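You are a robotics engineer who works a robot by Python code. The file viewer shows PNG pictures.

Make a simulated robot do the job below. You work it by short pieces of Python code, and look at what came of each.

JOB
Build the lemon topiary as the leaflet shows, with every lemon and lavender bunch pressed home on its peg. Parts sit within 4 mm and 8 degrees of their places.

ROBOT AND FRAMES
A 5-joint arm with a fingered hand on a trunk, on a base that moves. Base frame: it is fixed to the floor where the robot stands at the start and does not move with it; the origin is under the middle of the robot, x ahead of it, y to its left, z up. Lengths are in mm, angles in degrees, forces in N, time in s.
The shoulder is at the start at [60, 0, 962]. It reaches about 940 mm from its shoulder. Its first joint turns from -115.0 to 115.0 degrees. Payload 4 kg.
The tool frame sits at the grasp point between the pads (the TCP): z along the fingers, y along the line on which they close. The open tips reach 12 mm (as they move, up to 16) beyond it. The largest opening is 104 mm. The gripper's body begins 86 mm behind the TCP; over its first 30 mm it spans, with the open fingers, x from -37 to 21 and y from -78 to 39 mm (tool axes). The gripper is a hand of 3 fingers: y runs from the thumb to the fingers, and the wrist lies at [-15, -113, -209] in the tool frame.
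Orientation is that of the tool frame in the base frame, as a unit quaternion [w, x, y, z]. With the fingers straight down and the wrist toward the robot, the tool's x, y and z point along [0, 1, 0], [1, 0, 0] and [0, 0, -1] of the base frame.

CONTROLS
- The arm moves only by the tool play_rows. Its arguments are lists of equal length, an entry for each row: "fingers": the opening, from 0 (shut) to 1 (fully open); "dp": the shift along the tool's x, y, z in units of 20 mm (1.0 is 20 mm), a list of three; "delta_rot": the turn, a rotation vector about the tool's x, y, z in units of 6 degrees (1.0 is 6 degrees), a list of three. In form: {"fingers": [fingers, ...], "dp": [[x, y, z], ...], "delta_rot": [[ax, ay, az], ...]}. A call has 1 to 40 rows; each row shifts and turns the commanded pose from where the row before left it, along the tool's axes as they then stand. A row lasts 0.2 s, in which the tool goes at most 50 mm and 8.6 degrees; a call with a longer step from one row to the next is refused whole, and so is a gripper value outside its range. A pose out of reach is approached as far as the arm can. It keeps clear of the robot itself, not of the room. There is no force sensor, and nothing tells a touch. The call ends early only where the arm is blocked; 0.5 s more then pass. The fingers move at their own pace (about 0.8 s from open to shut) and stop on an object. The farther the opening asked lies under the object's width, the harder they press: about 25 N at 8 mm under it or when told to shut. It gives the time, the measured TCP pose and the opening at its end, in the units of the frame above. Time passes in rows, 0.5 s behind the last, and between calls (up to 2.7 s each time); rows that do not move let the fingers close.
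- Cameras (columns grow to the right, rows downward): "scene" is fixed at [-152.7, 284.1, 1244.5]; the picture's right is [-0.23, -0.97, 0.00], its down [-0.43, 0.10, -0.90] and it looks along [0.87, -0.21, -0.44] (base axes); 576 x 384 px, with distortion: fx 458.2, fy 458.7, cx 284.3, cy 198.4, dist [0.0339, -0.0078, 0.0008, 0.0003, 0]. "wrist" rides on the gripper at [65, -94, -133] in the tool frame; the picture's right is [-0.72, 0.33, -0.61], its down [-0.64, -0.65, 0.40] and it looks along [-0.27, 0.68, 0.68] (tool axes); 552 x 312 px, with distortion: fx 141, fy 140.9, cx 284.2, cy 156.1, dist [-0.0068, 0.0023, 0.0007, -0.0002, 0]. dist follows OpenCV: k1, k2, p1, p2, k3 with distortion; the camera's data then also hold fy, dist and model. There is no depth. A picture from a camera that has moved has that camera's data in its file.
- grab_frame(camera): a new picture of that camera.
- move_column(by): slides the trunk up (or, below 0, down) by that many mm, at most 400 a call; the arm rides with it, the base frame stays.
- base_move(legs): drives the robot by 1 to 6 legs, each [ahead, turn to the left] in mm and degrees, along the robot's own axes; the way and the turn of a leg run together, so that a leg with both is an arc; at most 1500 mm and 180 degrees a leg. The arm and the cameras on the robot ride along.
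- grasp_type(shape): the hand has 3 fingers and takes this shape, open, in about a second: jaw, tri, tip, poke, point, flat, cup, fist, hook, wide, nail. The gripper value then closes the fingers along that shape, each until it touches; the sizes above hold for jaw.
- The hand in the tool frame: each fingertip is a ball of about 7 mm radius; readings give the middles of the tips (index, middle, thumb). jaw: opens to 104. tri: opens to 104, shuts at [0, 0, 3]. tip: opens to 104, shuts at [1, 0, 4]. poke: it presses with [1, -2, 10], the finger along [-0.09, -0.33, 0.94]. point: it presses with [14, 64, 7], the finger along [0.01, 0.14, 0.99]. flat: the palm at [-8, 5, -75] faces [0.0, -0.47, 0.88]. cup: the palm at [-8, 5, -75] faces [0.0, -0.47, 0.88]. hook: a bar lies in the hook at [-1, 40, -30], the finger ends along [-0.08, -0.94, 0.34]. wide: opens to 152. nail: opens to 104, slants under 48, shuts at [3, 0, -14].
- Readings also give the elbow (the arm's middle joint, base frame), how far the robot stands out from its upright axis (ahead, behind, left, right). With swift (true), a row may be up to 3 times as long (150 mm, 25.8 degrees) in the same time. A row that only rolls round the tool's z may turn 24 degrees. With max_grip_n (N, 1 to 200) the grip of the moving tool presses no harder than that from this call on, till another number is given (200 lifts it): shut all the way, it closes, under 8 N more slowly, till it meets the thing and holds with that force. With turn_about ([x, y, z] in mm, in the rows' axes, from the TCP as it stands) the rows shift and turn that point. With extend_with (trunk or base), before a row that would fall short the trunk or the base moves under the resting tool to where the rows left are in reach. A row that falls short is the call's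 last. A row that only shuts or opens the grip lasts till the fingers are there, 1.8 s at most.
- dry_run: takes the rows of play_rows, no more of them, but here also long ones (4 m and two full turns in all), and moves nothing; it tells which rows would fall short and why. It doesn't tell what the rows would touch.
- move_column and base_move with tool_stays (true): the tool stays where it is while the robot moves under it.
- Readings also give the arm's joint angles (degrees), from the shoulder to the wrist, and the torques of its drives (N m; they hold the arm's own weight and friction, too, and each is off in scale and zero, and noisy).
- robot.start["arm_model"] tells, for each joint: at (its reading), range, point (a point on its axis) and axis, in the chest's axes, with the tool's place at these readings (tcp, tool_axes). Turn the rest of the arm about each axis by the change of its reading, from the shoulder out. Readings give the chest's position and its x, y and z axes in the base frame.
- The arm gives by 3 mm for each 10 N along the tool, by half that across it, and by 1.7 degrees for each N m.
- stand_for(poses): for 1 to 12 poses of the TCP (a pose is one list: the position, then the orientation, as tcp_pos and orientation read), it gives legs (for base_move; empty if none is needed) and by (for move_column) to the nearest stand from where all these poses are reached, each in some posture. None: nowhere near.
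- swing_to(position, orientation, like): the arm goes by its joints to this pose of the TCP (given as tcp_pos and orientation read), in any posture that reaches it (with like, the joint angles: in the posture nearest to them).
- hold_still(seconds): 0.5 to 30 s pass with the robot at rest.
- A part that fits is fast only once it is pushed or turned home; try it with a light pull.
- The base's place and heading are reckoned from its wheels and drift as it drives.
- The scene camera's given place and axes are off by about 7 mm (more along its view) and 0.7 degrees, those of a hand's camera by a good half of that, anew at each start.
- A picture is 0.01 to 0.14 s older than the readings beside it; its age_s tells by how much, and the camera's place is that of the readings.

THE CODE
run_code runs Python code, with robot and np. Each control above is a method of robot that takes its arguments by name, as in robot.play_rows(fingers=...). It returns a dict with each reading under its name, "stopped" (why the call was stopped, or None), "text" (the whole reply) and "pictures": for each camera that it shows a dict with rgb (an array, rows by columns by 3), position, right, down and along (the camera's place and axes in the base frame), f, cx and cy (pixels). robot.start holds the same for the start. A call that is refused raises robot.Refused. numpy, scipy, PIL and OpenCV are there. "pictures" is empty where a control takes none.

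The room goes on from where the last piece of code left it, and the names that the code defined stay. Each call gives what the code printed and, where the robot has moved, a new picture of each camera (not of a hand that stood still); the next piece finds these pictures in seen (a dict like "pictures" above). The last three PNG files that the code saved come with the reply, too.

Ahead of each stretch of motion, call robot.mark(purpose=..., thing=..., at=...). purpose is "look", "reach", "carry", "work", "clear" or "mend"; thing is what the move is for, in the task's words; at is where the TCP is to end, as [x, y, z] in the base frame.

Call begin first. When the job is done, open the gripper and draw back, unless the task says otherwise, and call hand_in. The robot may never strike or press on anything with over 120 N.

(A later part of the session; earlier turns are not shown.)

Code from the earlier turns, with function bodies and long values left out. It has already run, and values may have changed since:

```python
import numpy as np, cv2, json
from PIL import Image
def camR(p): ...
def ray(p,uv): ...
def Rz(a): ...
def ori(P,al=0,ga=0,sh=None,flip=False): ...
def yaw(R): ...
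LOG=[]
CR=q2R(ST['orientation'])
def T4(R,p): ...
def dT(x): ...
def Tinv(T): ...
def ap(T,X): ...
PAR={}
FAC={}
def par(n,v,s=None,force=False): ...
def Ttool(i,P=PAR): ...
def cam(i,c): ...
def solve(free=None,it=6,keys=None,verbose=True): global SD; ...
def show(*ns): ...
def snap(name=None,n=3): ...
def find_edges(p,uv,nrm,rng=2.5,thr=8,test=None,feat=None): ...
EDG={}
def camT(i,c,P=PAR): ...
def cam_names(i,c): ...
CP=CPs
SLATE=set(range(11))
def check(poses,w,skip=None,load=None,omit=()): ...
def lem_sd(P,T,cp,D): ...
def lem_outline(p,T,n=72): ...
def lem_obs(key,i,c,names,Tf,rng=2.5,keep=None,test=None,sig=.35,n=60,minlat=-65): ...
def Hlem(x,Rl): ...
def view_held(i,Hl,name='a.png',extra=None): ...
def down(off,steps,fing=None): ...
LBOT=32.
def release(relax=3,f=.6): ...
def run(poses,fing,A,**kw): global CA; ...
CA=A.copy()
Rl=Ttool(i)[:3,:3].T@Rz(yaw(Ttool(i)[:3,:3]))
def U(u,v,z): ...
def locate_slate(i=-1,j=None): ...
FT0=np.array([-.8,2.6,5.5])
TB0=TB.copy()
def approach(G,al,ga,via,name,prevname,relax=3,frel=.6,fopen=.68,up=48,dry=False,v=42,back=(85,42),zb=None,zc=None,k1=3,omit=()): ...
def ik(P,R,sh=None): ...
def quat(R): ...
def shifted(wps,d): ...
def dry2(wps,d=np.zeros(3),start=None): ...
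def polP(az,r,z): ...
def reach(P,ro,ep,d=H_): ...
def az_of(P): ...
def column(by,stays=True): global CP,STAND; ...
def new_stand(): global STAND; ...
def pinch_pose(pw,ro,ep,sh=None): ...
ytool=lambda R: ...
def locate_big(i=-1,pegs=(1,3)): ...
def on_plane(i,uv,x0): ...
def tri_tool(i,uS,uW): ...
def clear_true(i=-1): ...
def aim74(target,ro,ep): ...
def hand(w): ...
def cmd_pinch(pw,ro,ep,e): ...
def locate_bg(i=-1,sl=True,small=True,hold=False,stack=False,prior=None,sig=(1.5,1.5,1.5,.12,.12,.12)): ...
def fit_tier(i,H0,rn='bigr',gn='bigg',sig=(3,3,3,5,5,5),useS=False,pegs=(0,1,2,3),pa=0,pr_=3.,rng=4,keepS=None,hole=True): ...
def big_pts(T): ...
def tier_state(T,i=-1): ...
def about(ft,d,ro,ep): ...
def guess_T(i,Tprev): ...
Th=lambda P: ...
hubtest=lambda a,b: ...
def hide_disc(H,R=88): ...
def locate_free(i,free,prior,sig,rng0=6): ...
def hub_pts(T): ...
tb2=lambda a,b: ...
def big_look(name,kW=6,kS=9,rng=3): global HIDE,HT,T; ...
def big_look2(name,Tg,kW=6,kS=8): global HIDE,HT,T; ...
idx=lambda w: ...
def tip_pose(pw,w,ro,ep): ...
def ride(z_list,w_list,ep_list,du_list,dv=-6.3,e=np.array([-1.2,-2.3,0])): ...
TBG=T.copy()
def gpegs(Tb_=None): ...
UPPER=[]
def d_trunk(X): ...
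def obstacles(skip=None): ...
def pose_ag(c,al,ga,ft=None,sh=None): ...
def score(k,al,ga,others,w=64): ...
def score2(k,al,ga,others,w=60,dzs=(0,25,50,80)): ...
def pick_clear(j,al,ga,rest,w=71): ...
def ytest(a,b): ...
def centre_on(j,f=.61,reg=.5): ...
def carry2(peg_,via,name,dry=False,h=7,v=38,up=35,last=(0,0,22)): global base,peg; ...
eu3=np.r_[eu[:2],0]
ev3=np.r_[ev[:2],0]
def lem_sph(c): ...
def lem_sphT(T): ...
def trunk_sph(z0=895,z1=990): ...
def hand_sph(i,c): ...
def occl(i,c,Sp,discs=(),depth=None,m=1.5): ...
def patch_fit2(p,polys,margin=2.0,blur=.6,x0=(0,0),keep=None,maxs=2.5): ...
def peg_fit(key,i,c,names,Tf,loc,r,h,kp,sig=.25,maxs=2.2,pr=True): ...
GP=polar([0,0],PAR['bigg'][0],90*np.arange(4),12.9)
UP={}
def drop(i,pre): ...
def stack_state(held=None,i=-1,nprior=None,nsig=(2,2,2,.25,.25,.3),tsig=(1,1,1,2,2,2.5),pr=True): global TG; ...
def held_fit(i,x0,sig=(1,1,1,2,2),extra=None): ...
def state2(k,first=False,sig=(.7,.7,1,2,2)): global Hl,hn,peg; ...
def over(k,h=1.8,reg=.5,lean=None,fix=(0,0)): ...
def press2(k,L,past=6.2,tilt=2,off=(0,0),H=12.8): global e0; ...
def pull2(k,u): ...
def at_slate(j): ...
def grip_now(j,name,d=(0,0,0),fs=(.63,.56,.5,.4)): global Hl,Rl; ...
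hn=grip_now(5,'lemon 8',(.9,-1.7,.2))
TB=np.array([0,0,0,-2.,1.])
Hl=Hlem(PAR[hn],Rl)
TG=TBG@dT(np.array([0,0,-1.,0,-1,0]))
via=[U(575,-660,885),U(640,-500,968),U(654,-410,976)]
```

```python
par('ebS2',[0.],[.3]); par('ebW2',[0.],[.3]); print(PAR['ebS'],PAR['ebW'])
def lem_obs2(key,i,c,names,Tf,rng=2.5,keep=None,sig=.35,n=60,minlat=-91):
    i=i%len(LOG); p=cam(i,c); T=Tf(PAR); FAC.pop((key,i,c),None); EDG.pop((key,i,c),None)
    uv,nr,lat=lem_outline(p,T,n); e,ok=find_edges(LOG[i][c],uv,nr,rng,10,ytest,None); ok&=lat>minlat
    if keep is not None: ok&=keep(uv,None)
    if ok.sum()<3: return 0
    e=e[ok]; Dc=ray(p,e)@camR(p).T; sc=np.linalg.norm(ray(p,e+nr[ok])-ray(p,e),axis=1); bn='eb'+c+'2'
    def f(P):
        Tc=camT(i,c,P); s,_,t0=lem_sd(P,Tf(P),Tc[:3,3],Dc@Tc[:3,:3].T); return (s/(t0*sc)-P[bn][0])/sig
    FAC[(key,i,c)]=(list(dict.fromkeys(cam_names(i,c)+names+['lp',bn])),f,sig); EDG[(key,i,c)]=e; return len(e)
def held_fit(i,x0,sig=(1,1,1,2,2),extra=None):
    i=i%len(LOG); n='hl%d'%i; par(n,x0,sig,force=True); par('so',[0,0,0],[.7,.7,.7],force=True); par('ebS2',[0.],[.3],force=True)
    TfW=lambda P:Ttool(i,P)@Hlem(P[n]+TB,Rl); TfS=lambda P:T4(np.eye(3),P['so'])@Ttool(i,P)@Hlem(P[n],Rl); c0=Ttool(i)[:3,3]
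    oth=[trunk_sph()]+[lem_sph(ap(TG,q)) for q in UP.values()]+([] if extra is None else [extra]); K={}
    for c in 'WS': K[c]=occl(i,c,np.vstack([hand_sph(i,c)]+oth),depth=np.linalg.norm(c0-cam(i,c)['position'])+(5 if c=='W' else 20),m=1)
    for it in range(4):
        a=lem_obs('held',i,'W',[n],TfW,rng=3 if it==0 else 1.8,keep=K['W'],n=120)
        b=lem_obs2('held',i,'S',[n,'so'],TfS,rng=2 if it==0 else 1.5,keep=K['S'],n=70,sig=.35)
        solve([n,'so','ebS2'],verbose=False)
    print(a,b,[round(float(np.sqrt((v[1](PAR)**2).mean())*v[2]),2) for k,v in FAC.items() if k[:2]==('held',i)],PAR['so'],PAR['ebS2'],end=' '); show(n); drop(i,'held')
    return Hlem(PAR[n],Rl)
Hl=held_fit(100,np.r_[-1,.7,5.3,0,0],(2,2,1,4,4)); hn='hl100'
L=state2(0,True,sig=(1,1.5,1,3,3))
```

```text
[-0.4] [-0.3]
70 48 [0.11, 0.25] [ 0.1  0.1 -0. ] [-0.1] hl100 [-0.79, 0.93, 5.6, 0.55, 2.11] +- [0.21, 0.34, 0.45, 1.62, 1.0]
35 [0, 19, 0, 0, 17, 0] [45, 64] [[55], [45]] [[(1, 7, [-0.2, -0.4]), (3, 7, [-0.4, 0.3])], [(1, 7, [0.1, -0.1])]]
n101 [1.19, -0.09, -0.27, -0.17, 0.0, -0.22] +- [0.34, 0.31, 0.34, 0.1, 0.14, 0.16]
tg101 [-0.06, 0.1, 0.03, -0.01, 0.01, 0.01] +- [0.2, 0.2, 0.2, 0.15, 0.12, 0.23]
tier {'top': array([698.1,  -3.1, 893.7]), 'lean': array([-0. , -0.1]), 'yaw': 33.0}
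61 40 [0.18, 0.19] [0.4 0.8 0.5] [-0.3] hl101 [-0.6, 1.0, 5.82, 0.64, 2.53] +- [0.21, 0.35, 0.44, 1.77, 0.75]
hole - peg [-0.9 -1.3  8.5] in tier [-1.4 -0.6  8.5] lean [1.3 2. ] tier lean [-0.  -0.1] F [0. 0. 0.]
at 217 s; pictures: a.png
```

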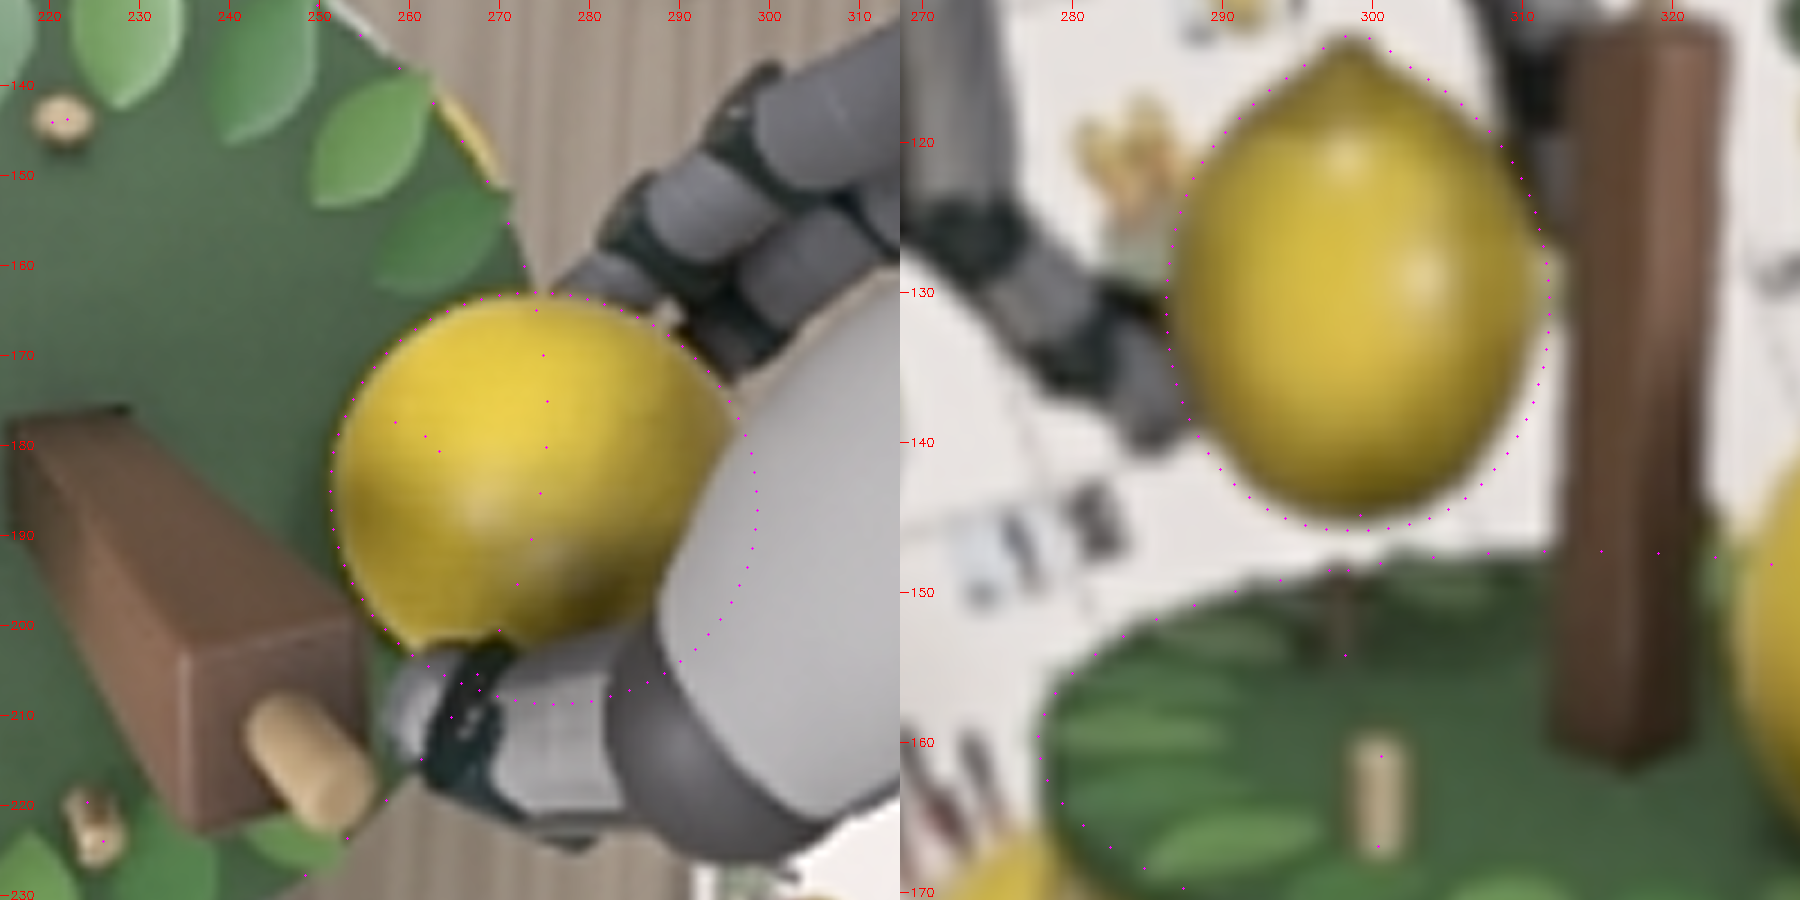

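```python
L=over(0,fix=(-.2,-.3))
```

```text
shift [ 0.1  1.7 -6.7] [0. 0.]
t 217.5 stop None tcp [745.2  24.3 945.7] err [-0.1  1.1 -0.8] rot err [0.29, 0.0, -0.23] w 45.2 q [-94.1, 66.6, 0.0, 80.5, 0.0, 17.7, -44.4] chest [241.2, -256.8, 1359.9]
36 [0, 19, 0, 0, 16, 0] [41, 60] [[52], [44]] [[(1, 7, [-0.2, -0.5]), (3, 7, [-0.5, 0.5])], [(1, 7, [0.0, -0.1])]]
n102 [1.76, 0.35, -0.79, -0.16, 0.0, -0.24] +- [0.22, 0.22, 0.26, 0.07, 0.08, 0.09]
tg102 [0.07, -0.09, -0.23, 0.23, 0.04, -0.03] +- [0.15, 0.16, 0.18, 0.15, 0.13, 0.19]
tier {'top': array([698.2,  -3.2, 893.5]), 'lean': array([ 0.1, -0.2]), 'yaw': 33.0}
68 42 [0.13, 0.18] [0.4 0.7 0.6] [-0.3] hl102 [-0.67, 0.99, 5.76, 0.59, 2.63] +- [0.14, 0.24, 0.33, 1.2, 0.67]
hole - peg [0.2 0.8 2.4] in tier [0.6 0.6 2.4] lean [1.3 2.1] tier lean [ 0.1 -0.2] F [-0.3  0.8 -0.8]
at 218 s; pictures: scene, wrist, a.png
```

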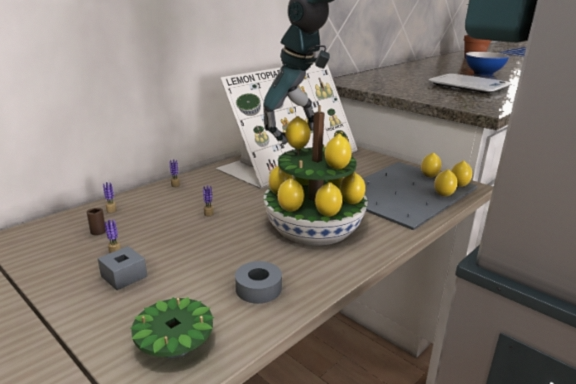

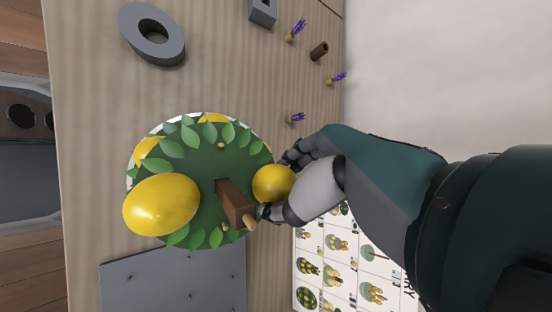

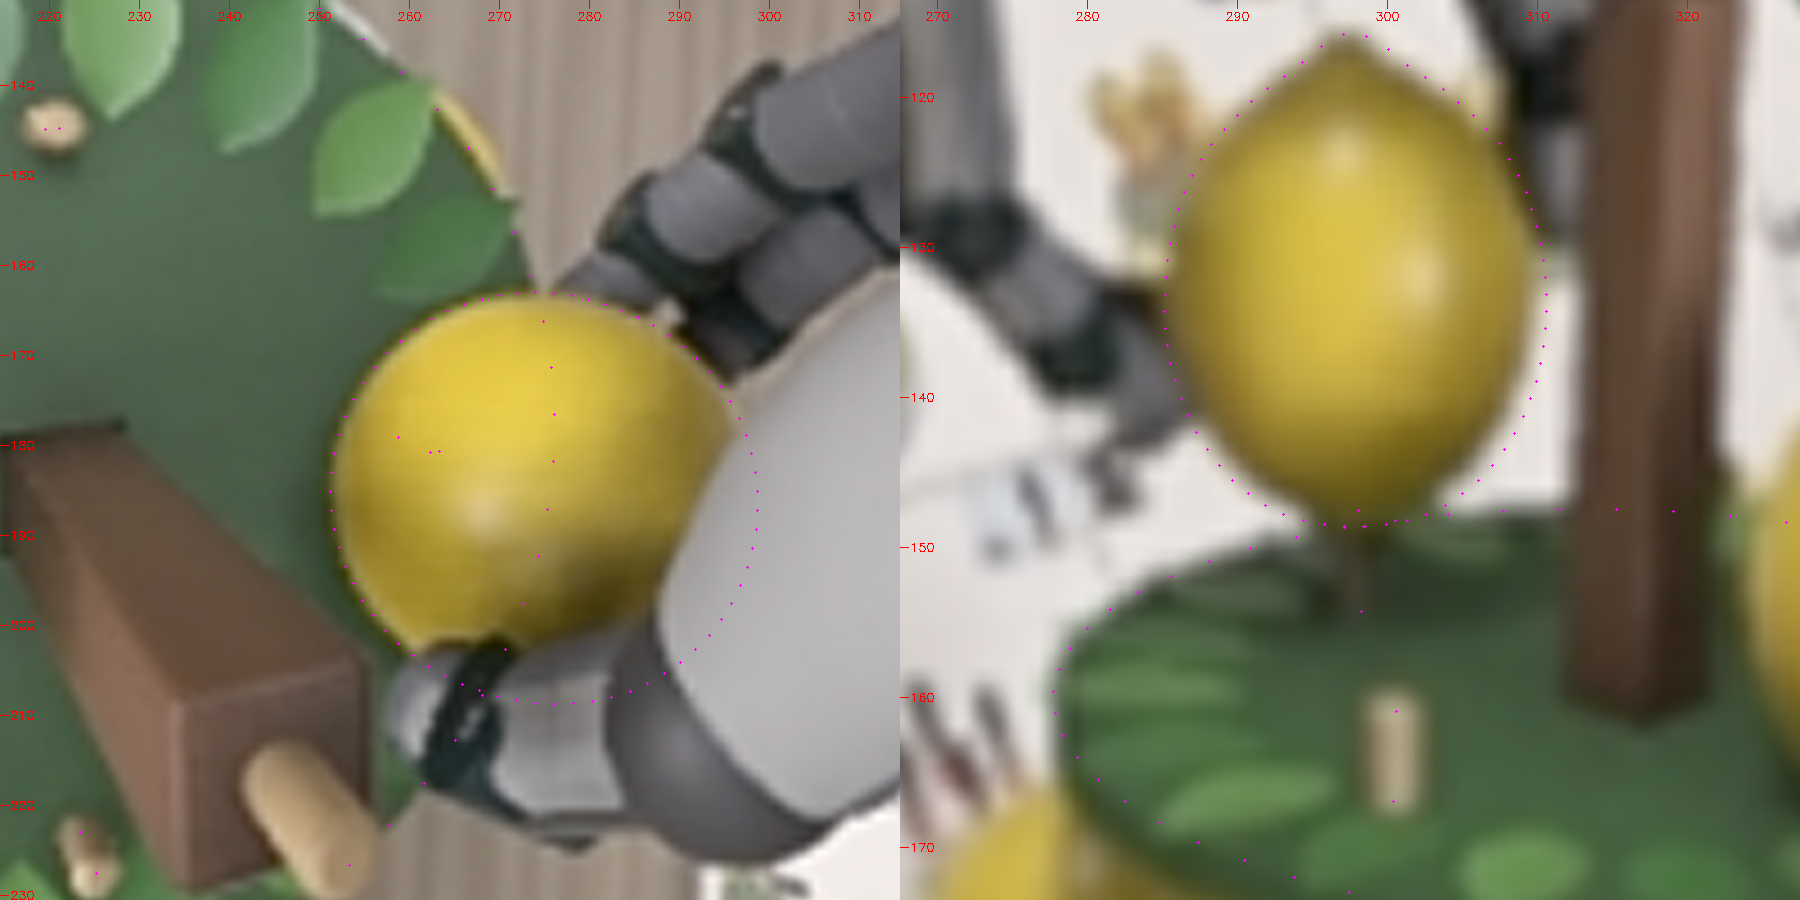

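```python
down([-.1,-.3],[1.5,4.5,8.5]); snap('entered'); L=state2(0,sig=(.5,.5,.7,1.5,1.5))
```

```text
t 218.5 stop None tcp [746.5  25.  937.9] err [ 1.3  2.1 -0.1] rot err [0.3, -0.02, -0.3] w 45.2 q [-94.1, 67.9, 0.0, 79.5, 0.0, 17.4, -44.4] chest [241.3, -256.8, 1359.9]
36 [0, 19, 0, 0, 17, 0] [42, 58] [[53], [46]] [[(1, 7, [-0.1, -0.4]), (3, 7, [-0.4, 0.6])], [(1, 7, [0.1, -0.3])]]
n103 [1.96, 0.28, 0.2, -0.16, -0.06, -0.24] +- [0.21, 0.21, 0.26, 0.07, 0.08, 0.09]
tg103 [1.22, 0.02, 0.19, -0.26, 0.64, -0.35] +- [0.14, 0.16, 0.19, 0.15, 0.14, 0.19]
tier {'top': array([699.2,  -2.5, 893.7]), 'lean': array([0.5, 0.3]), 'yaw': 32.6}
67 41 [0.1, 0.29] [0.3 0.8 0.2] [-0.3] hl103 [-1.0, 0.94, 5.83, 0.84, 2.51] +- [0.14, 0.25, 0.33, 1.2, 0.67]
hole - peg [ 0.2  0.7 -5.2] in tier [ 0.6  0.4 -5.2] lean [1.5 1.9] tier lean [0.5 0.3] F [-0.8  0.2  0.3]
at 219 s; pictures: scene, wrist, a.png
```

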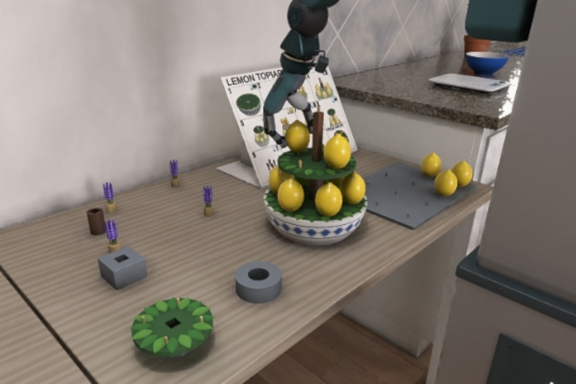

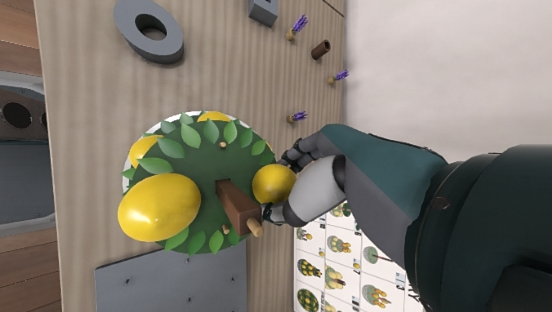

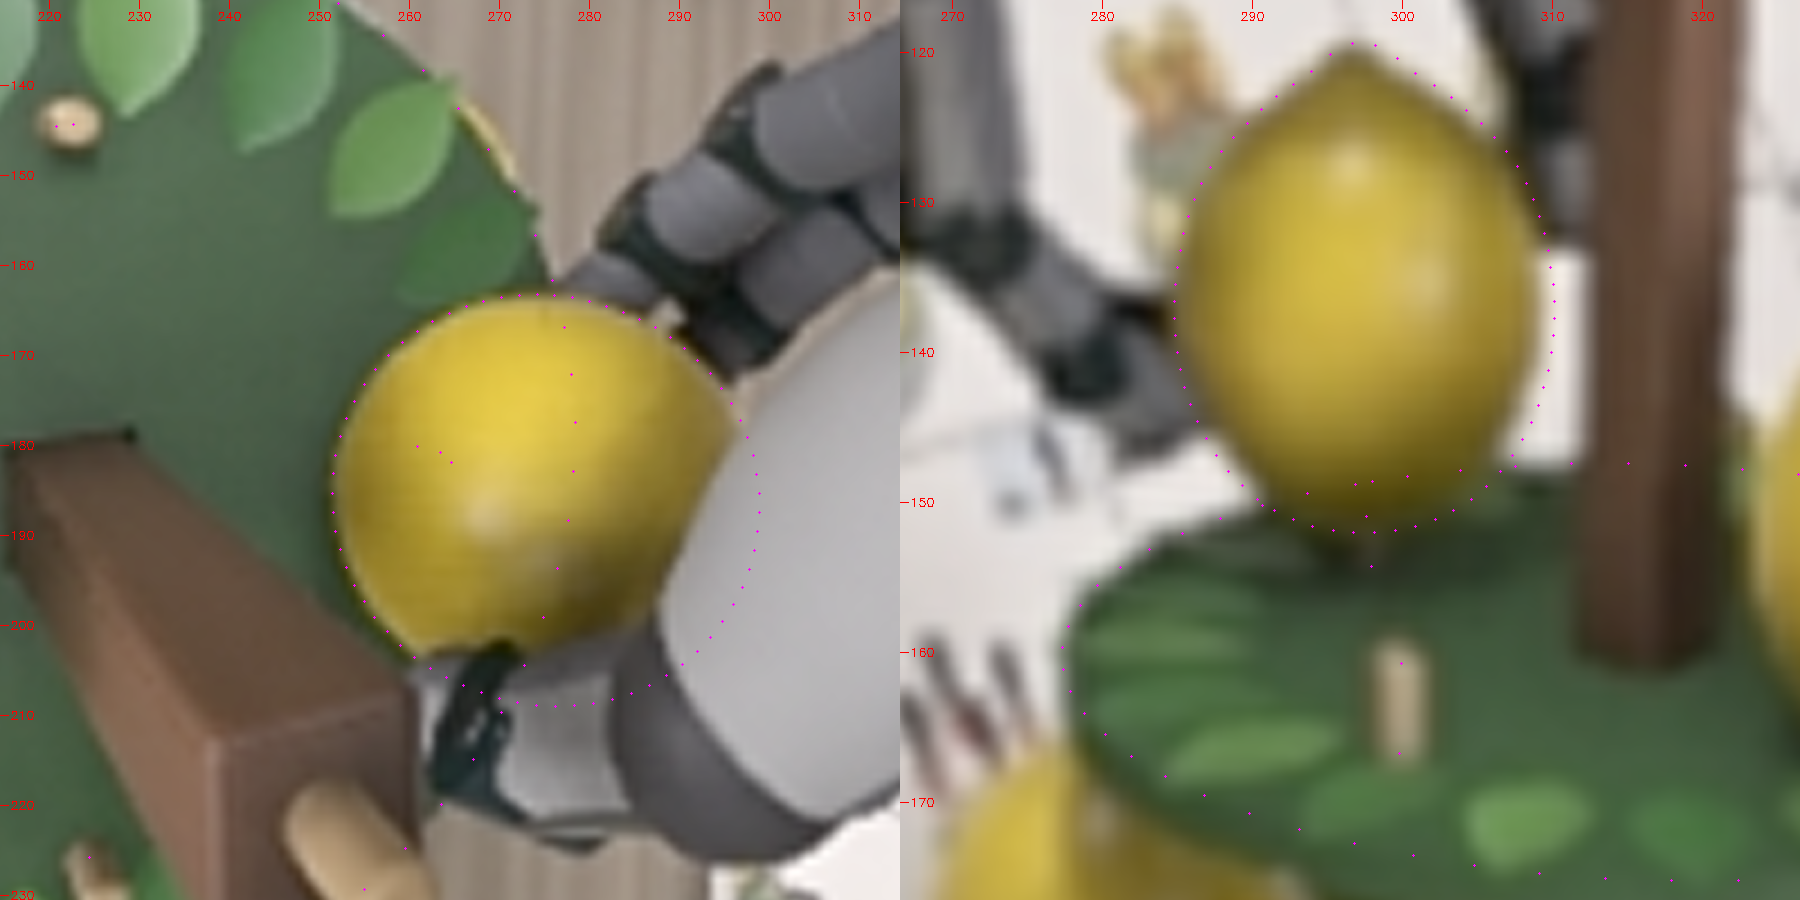

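```python
L=press2(0,L,off=(-.4,-.3)); Image.open('a.png').save('b.png')
if L[2]<-11.6: L=pull2(0,11.5)
```

```text
t 219.8 stop None tcp [745.7  25.  926.9] err [0.9 2.4 4.7] rot err [0.49, -0.41, -0.32] w 45.1 q [-94.1, 69.4, 0.0, 78.7, 0.0, 16.3, -44.4] chest [240.3, -258.4, 1360.5]
34 [0, 18, 0, 0, 17, 0] [38, 56] [[48], [46]] [[(1, 7, [0.0, -0.4]), (3, 7, [-0.4, 0.6])], [(1, 7, [0.2, -0.3])]]
n104 [1.85, 0.35, -0.17, -0.15, -0.12, -0.27] +- [0.19, 0.19, 0.25, 0.07, 0.08, 0.09]
tg104 [0.21, 0.81, 0.57, -0.99, 1.67, -0.19] +- [0.14, 0.16, 0.19, 0.14, 0.14, 0.18]
tier {'top': array([699. ,  -1.7, 894.3]), 'lean': array([1.4, 2.1]), 'yaw': 32.4}
67 36 [0.13, 0.34] [0.4 0.6 0.6] [-0.2] hl104 [-2.0, 0.23, 5.37, 1.93, 2.39] +- [0.17, 0.31, 0.42, 1.45, 0.75]
hole - peg [  0.1  -0.2 -14.4] in tier [  0.5   0.  -14.4] lean [2.2 1.3] tier lean [1.4 2.1] F [4.9 3.  5.2]
give 4.8
t 220.9 stop None tcp [745.   24.2 933.9] err [0.2 1.6 0.2] rot err [0.28, -0.24, -0.32] w 45.4 q [-94.2, 68.2, 0.0, 79.9, 0.0, 16.4, -44.3] chest [241.0, -256.4, 1359.2]
30 [0, 16, 0, 0, 17, 0] [40, 56] [[54], [44]] [[(1, 7, [-0.0, -0.5]), (3, 7, [-0.5, 0.5])], [(1, 7, [0.2, -0.4])]]
n105 [2.44, 1.13, 0.32, -0.17, -0.14, -0.25] +- [0.2, 0.2, 0.27, 0.07, 0.09, 0.09]
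tg105 [-1.87, 1.32, 0.27, -1.75, -2.97, -0.83] +- [0.14, 0.16, 0.21, 0.16, 0.14, 0.19]
tier {'top': array([696.7,  -1.6, 894.6]), 'lean': array([-2.,  2.]), 'yaw': 31.7}
62 39 [0.13, 0.23] [ 0.1  0.6 -0.3] [-0.3] hl105 [-0.58, 0.73, 6.0, 2.48, 1.56] +- [0.19, 0.36, 0.47, 1.53, 0.73]
hole - peg [ -1.2   0.3 -13.4] in tier [ -1.    1.5 -13.3] lean [2.6 0.5] tier lean [-2.  2.] F [-0.4  0.1 -3.7]
give 0.3
at 221 s; pictures: scene, wrist, b.png, a.png
```

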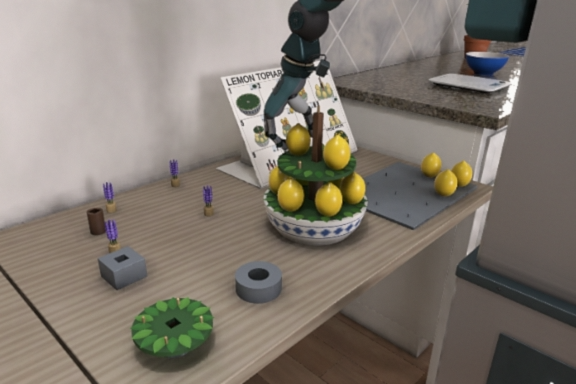

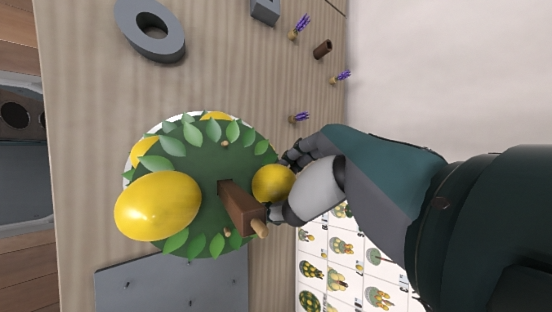

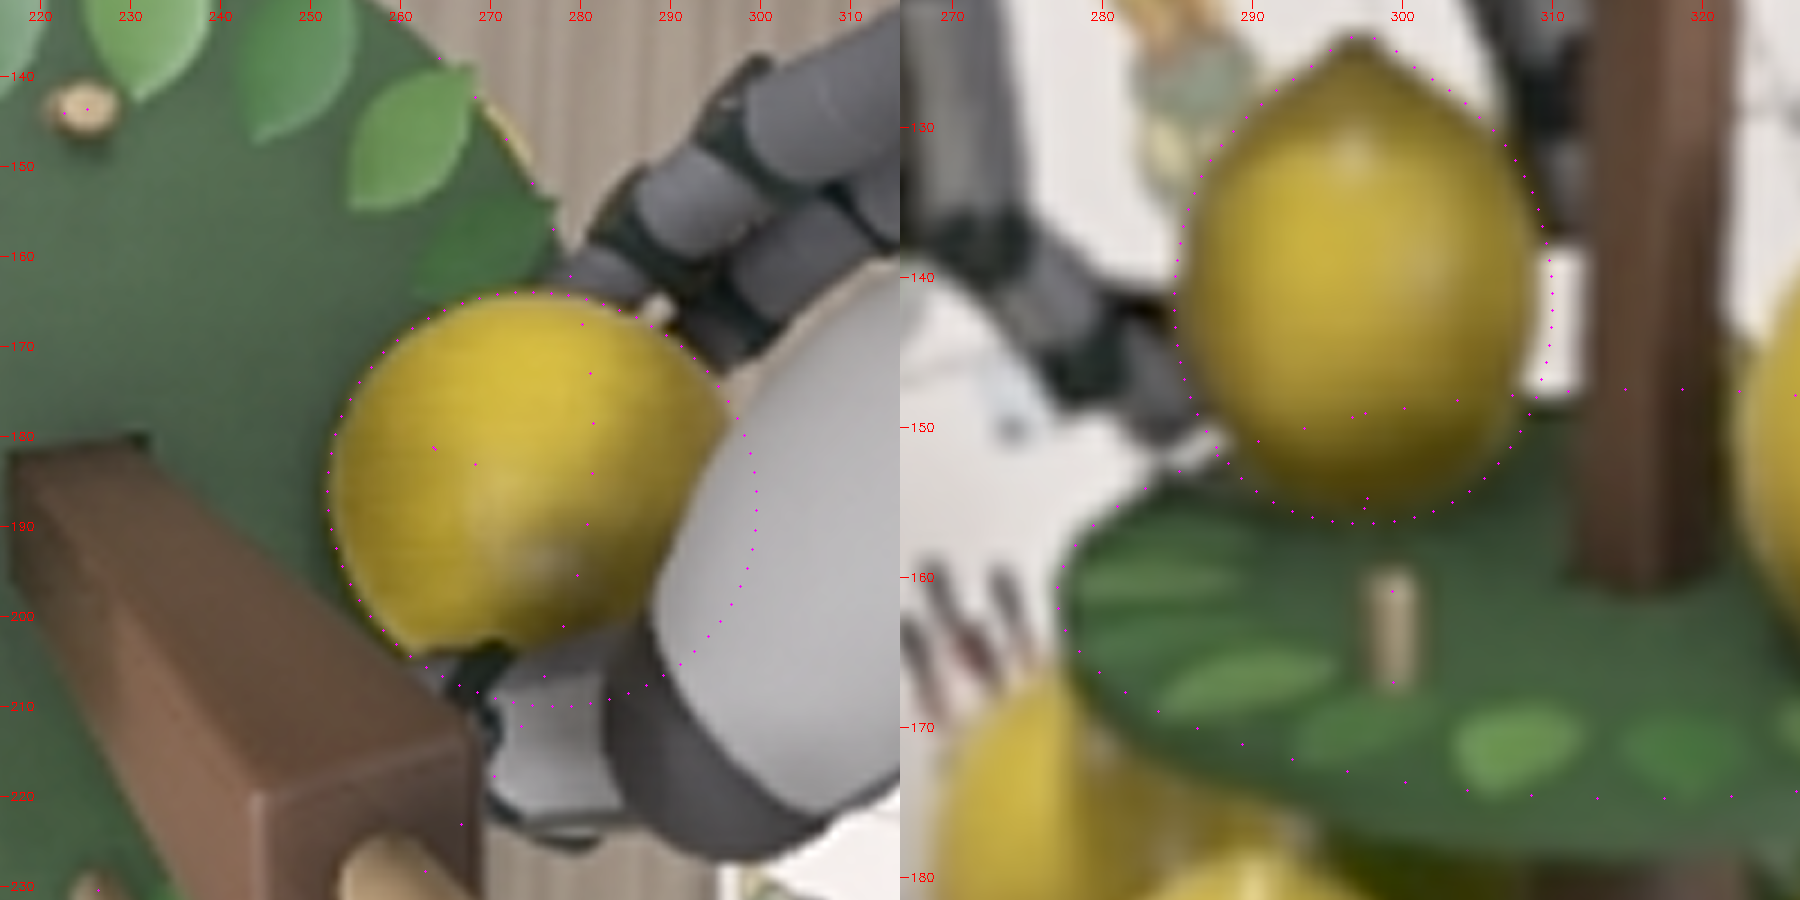

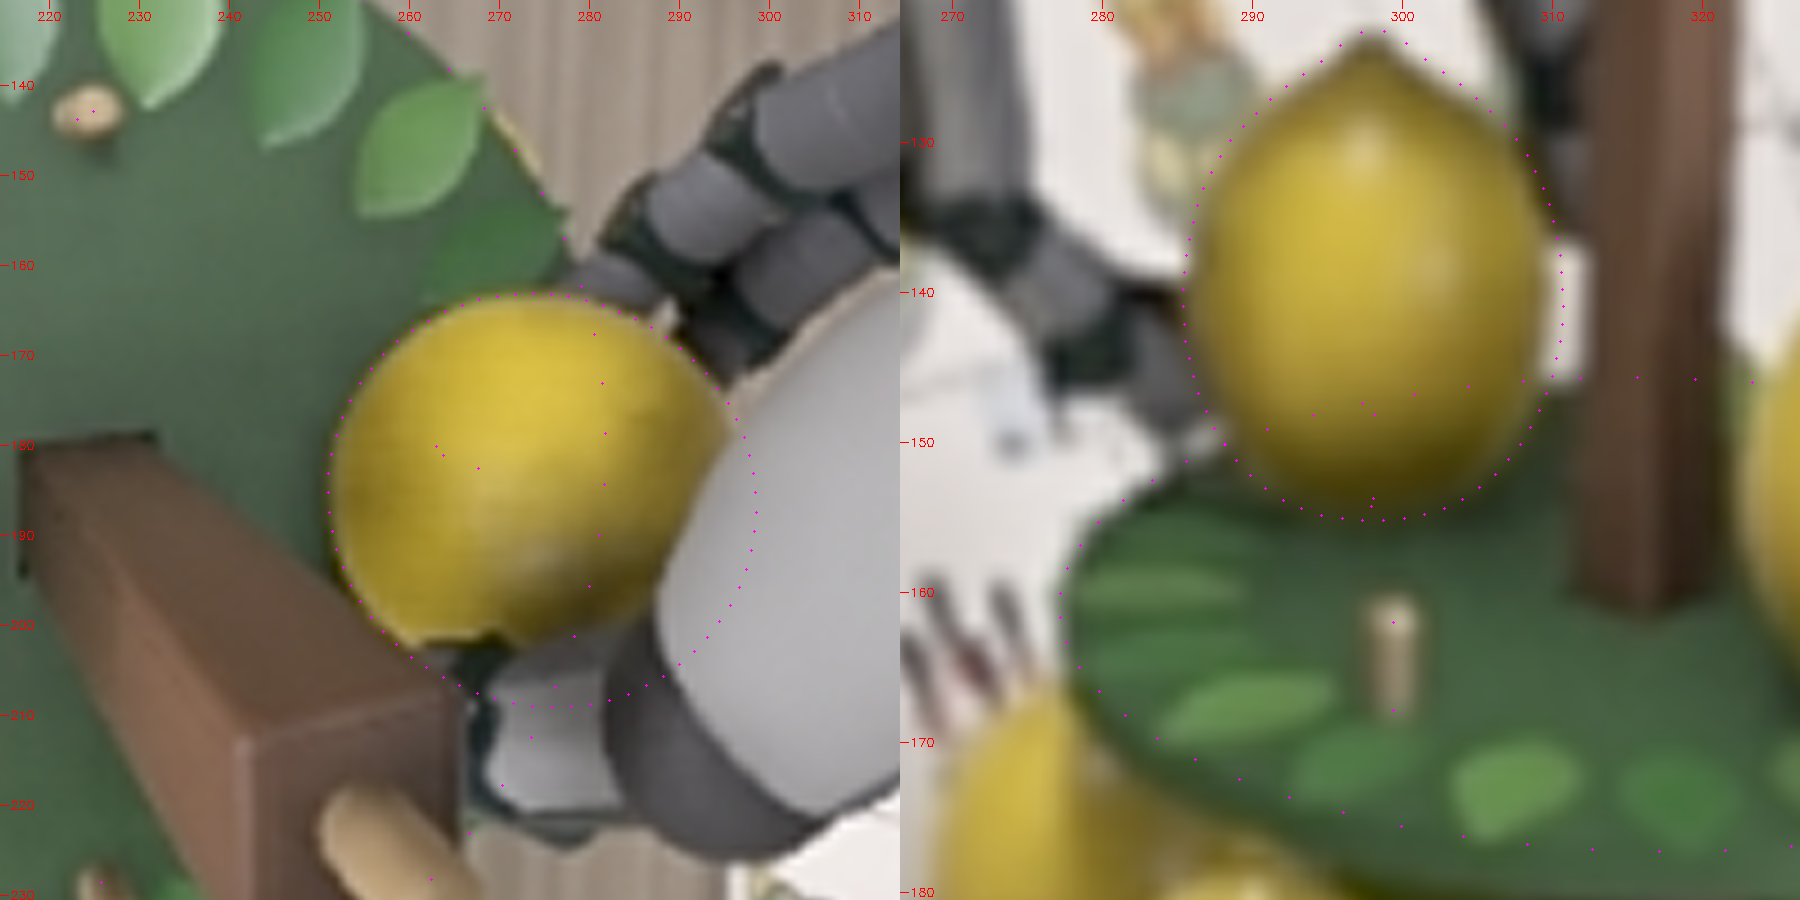

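```python
UP[0]=GP[0]+[0,0,LBOT-12.8]; UPPER.append(ap(TBG,UP[0]))
al,ga=0,5; NB=np.array([1.,1.5,-.7])
G,Rg=pose_ag(np.r_[PAR['L6'],PAR['lz'][0]],al,ga,ft=FT0+NB); print(G,ik(G,Rg),pick_clear(6,al,ga,SLATE))
via=[(U(668,-400,1010),-11,25),(U(625,-580,985),-5,15)]
p1,f1,P=release(3.5,.6)
for z in (-(CR[:,2]+[0,0,-1]),-CR[:,2],[0,0,1]):
    z=np.array(z)/np.linalg.norm(z); print(z,check([(P+z*d,ori(P+z*d,*CA)) for d in np.arange(0,50,5)],62))
approach(G,al,ga,via,'lemon','lemon',relax=3,frel=.62,fopen=.68,up=48,dry=True,zc=-CR[:,2])
```

```text
[ 886.9 -398.4  783. ] {'q1': 48, 'q2': 93, 'q4': 61, 'q6': -6, 'r': 526, 'd': 636} ([22, 27], {'q1': 48, 'q2': 93, 'q4': 61, 'q6': -6, 'r': 527, 'd': 637})
[-0.   0.2  1. ] {'trunk': 10, 'placed': 25, 'big': 7, 'upper': 2}
[-0.1  0.5  0.9] {'trunk': 10, 'placed': 25, 'big': 7, 'upper': 1}
[0. 0. 1.] {'trunk': 10, 'placed': 25, 'big': 7, 'upper': 2}
20 leave {'trunk': 12, 'placed': 40, 'big': 23, 'upper': 2} go {'table': 30, 'counter': 22, 'slate': 6, 'upper': 44}
every row is in reach
fingertips at the last pose, as now bent (base frame): [[920.0, -396.0, 774.0], [914.0, -412.0, 774.0], [857.0, -390.0, 780.0]]
at 221 s; pictures: scene, wrist
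```

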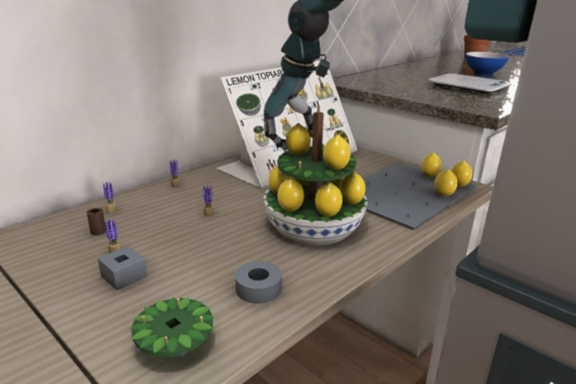

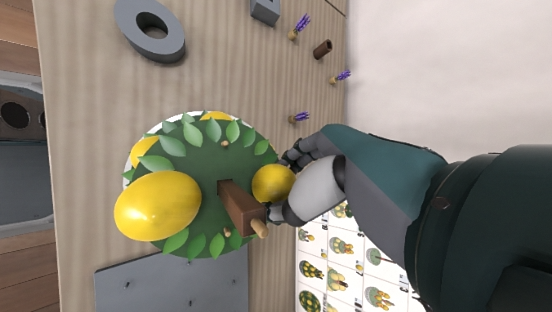

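```python
r=approach(G,al,ga,via,'lemon','lemon',relax=3,frel=.64,fopen=.68,up=48,zc=-CR[:,2]*2+[0,0,1]); x=at_slate(6)
```

```text
19 leave {'trunk': 10, 'placed': 42, 'big': 25, 'upper': 7} go {'table': 30, 'counter': 23, 'slate': 6, 'upper': 47}
t 226.3 stop None tcp [ 886.1 -395.3  780.3] err [-0.8  3.1 -2.7] rot err [0.22, 0.03, -0.14] w 72.1 q [-48.0, 93.7, 0.0, 60.5, 0.0, -6.1, 0.5] chest [240.8, -256.4, 1359.3]
[61, 0, 54] (0, 0) n106 [3.15, 2.78, -1.18, 0.12, -0.02, -0.36] +- [0.09, 0.15, 0.22, 0.18, 0.19, 0.13]
lemon in tool [-5.2  2.   2.7]
at 226 s; pictures: scene, wrist, a.png
```

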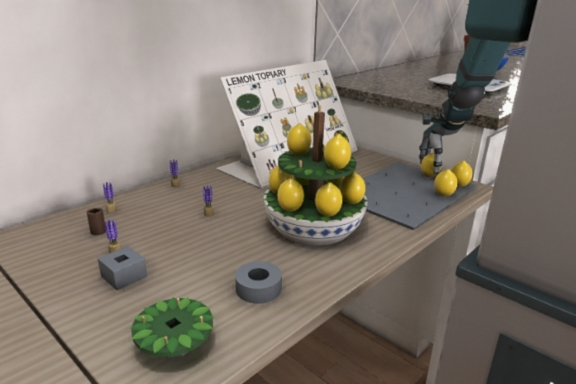

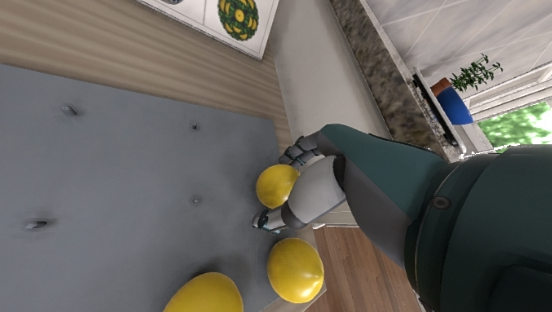

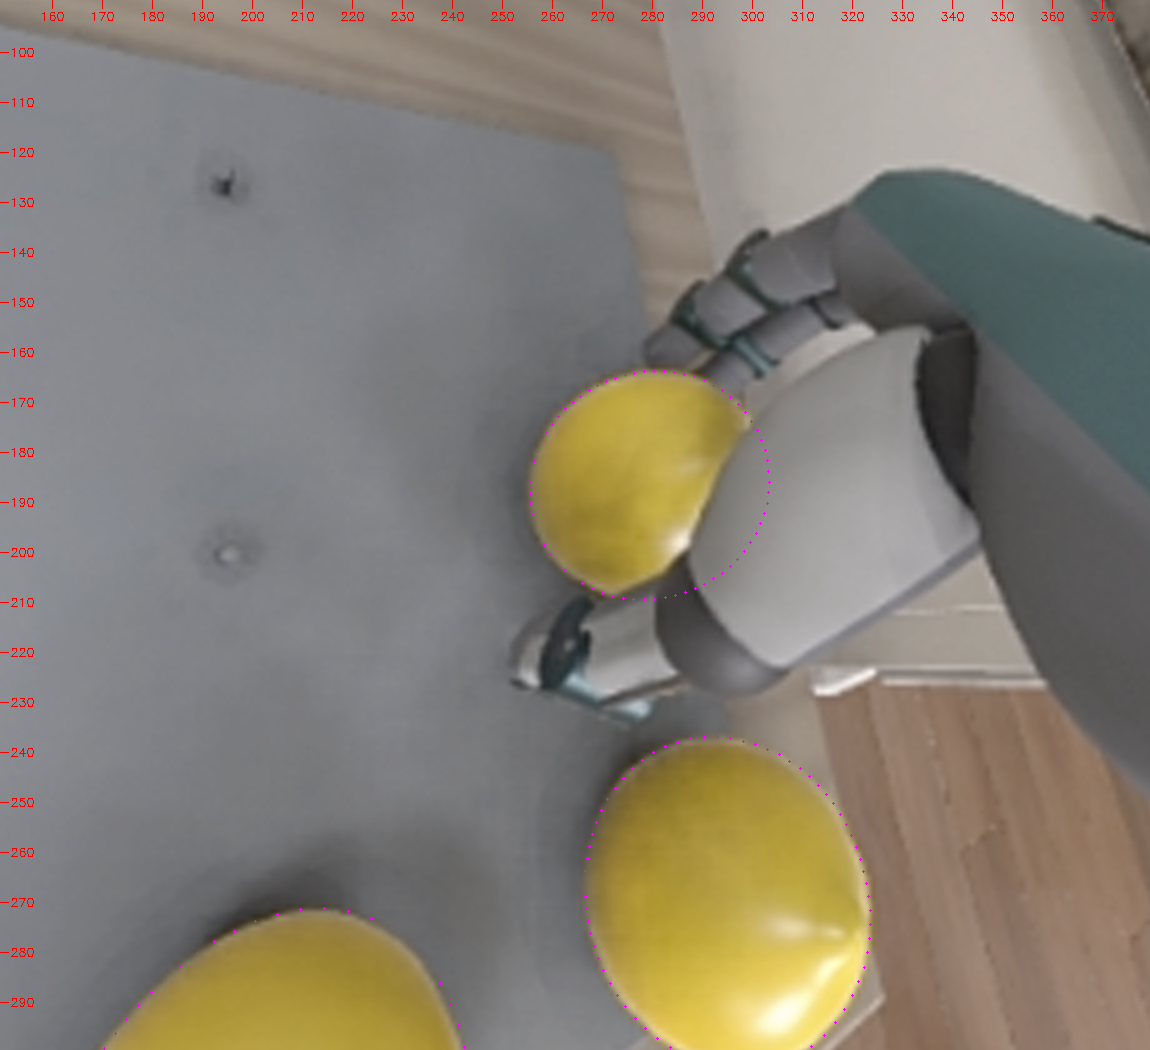

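```python
FT0=np.array([-.8,1.6,5.5])
x=centre_on(6,reg=.2); d=x-FT0; d[2]=0 if abs(d[2])<1.5 else d[2]*.6
if np.abs(x-FT0).max()<2.5: TB=TB0.copy(); hn=grip_now(6,'lemon 9',d*.8,fs=(.55,.5,.4))
```

```text
shift [-0.4 -3.8  1.7]
t 227.1 stop None tcp [ 886.4 -400.9  783.1] err [-0.1  1.3 -1.6] rot err [0.33, -0.15, -0.44] w 59.8 q [-47.6, 93.2, 0.0, 60.9, 0.0, -6.1, 0.6] chest [240.8, -256.5, 1359.3]
[56, 0, 58] (0, 0) n107 [3.51, 2.92, 0.4, 0.15, -0.03, -0.43] +- [0.08, 0.1, 0.15, 0.09, 0.09, 0.07]
lemon in tool [-1.2  1.2  4.8]
t 228.4 stop None tcp [ 886.3 -400.9  782.9] err [ 0.2  1.6 -1.9] rot err [0.33, -0.15, -0.42] w 45.8 q [-47.6, 93.2, 0.0, 60.9, 0.0, -6.1, 0.6] chest [240.8, -256.5, 1359.3]
[[6.3, 31.2, 4.1], [-11.0, 30.2, 3.3], [-0.3, -28.9, 2.3]]
[0, 57] (0, 0) n108 [3.91, 2.9, -0.13, 0.17, -0.04, -0.42] +- [0.27, 0.13, 0.3, 0.1, 0.1, 0.1]
before, in tool [-1.6  1.2  5.1]
65 38 [0.14, 0.41] [-0.5 -0.7 -0.1] [-0.1] hl108 [-1.4, 1.58, 5.5, -1.54, -0.33] +- [0.22, 0.48, 0.62, 1.41, 1.44]
bottom moved [ 0.4 -0.8 -0.4]
at 228 s; pictures: scene, wrist, a.png
```

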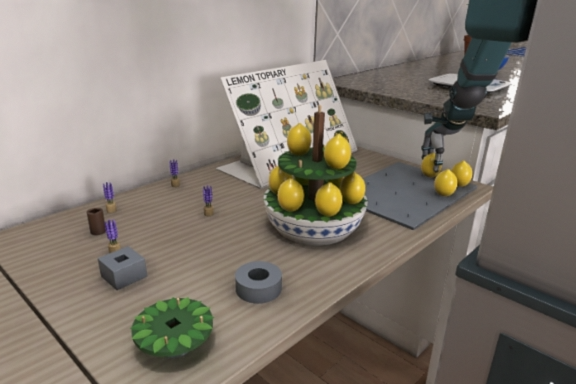

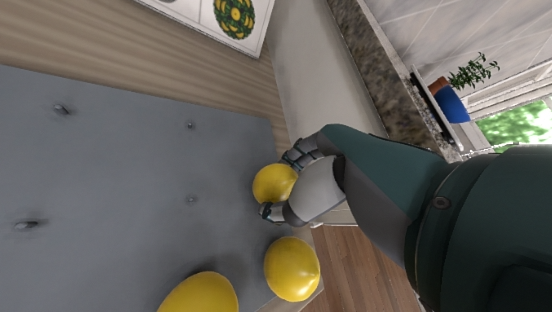

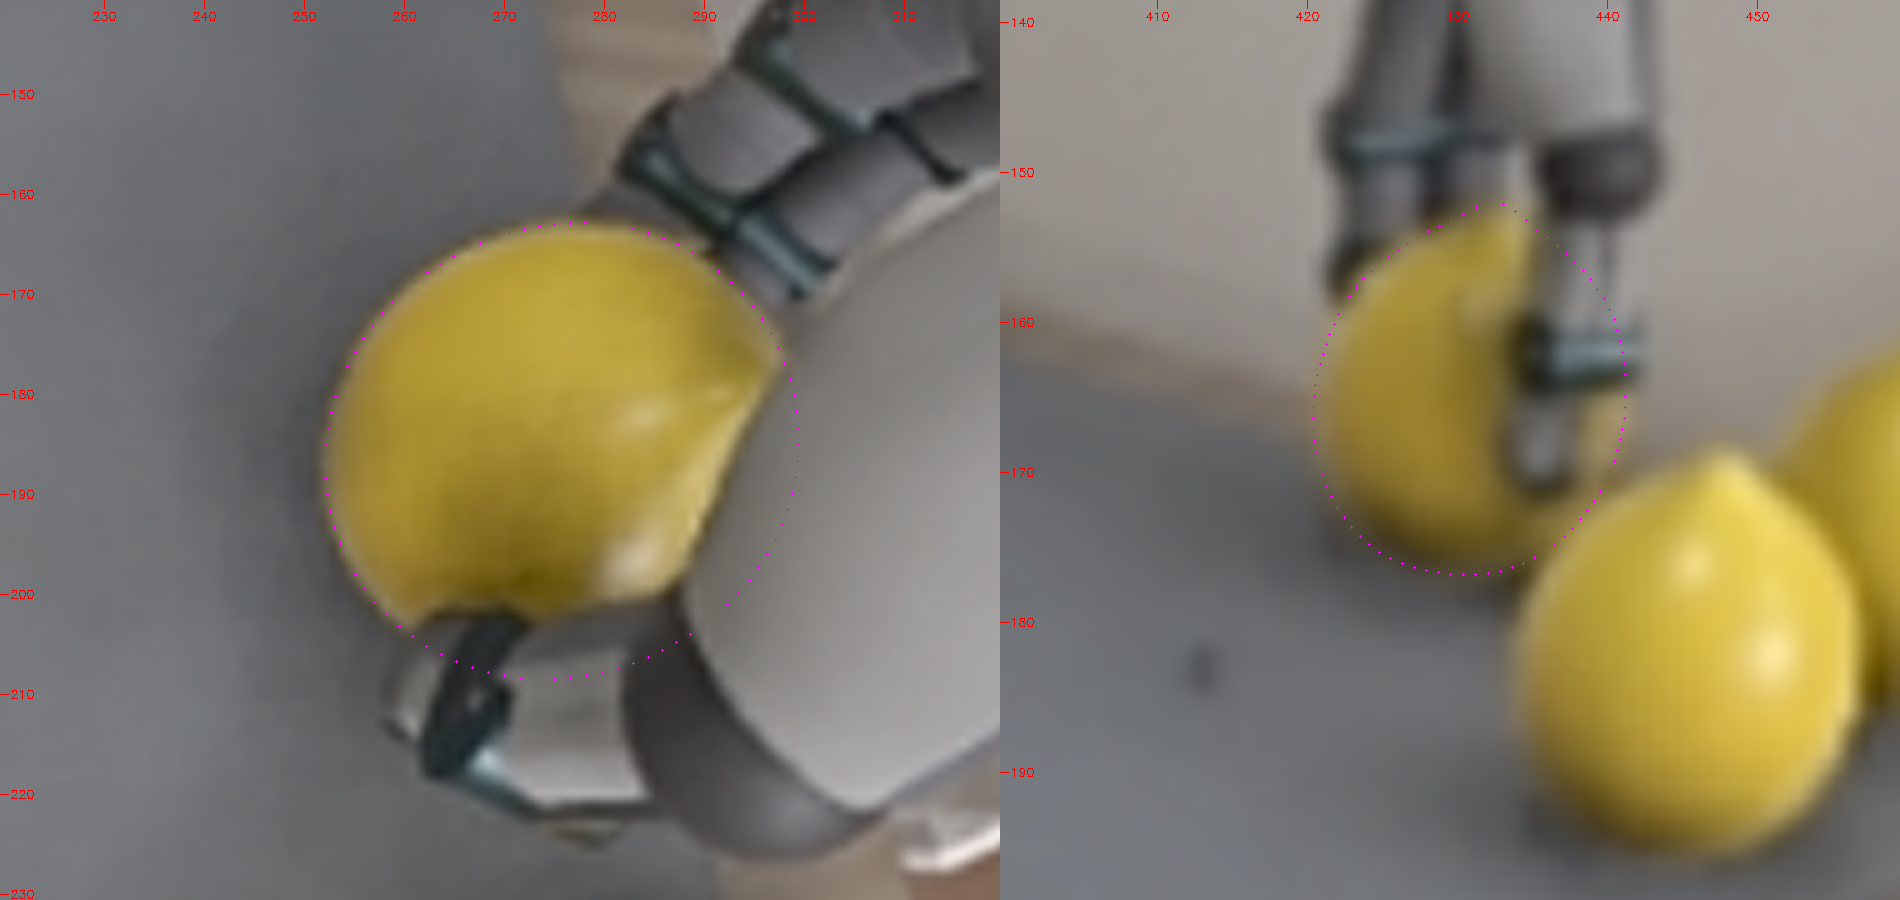

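```python
PAR[hn][3:]*=.3; Hl=Hlem(PAR[hn],Rl); TG=TBG@dT(np.array([-.5,.5,-1.,0,0,0]))
via=[U(565,-730,885),U(590,-520,965)]
carry2(ap(TG,GP[3]),via,'lemon',last=-8*ev3+[0,0,16],h=8,up=45); L=state2(3,True,sig=(1,1.5,1,3,3))
```

```text
(array([727.8, -51.2, 952.5]), np.float64(0.8267513751977074), np.float64(5.215551546247101))
14 {'trunk': 36, '*trunk': 18, 'table': 52, '*table': 26, 'counter': 26, '*counter': 49, 'slate': 30, '*slate': 29, '*placed': 39, 'big': 43, '*big': 18, 'upper': 21, '*upper': 23}
t 231.7 stop None tcp [727.4 -49.  953.6] err [-0.4  2.2  1.1] rot err [0.48, -0.05, -0.31] w 44.7 q [-85.6, 58.2, 0.0, 108.3, 0.0, -18.4, 2.2] chest [240.7, -256.5, 1359.3]
[[7.2, 31.3, 3.7], [-11.4, 28.9, 2.9], [0.6, -30.2, 3.1]]
47 [0, 14, 0, 0, 24, 22] [43, 59] [[60, 33], [39, 31]] [[(1, 7, [-0.5, -0.4])], [(1, 7, [0.2, -0.1])]]
n109 [1.87, 0.54, -0.17, -0.26, -0.14, -0.53] +- [0.28, 0.28, 0.29, 0.11, 0.11, 0.1]
tg109 [0.2, 1.09, -0.09, -0.02, 0.63, -0.43] +- [0.16, 0.18, 0.2, 0.15, 0.13, 0.15]
tier {'top': array([698.7,  -3.1, 894. ]), 'lean': array([-0.1, -0.2]), 'yaw': 31.7}
66 10 [0.21, 0.11] [ 0.  0. -0.] [-0.] hl109 [-0.51, 1.46, 5.61, -1.14, 0.28] +- [0.21, 0.46, 0.59, 1.41, 1.27]
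hole - peg [0.1 3.8 9. ] in tier [2.1 3.2 9. ] lean [-0.2  0.3] tier lean [-0.1 -0.2] F [0. 0. 0.]
at 232 s; pictures: scene, wrist, a.png
```

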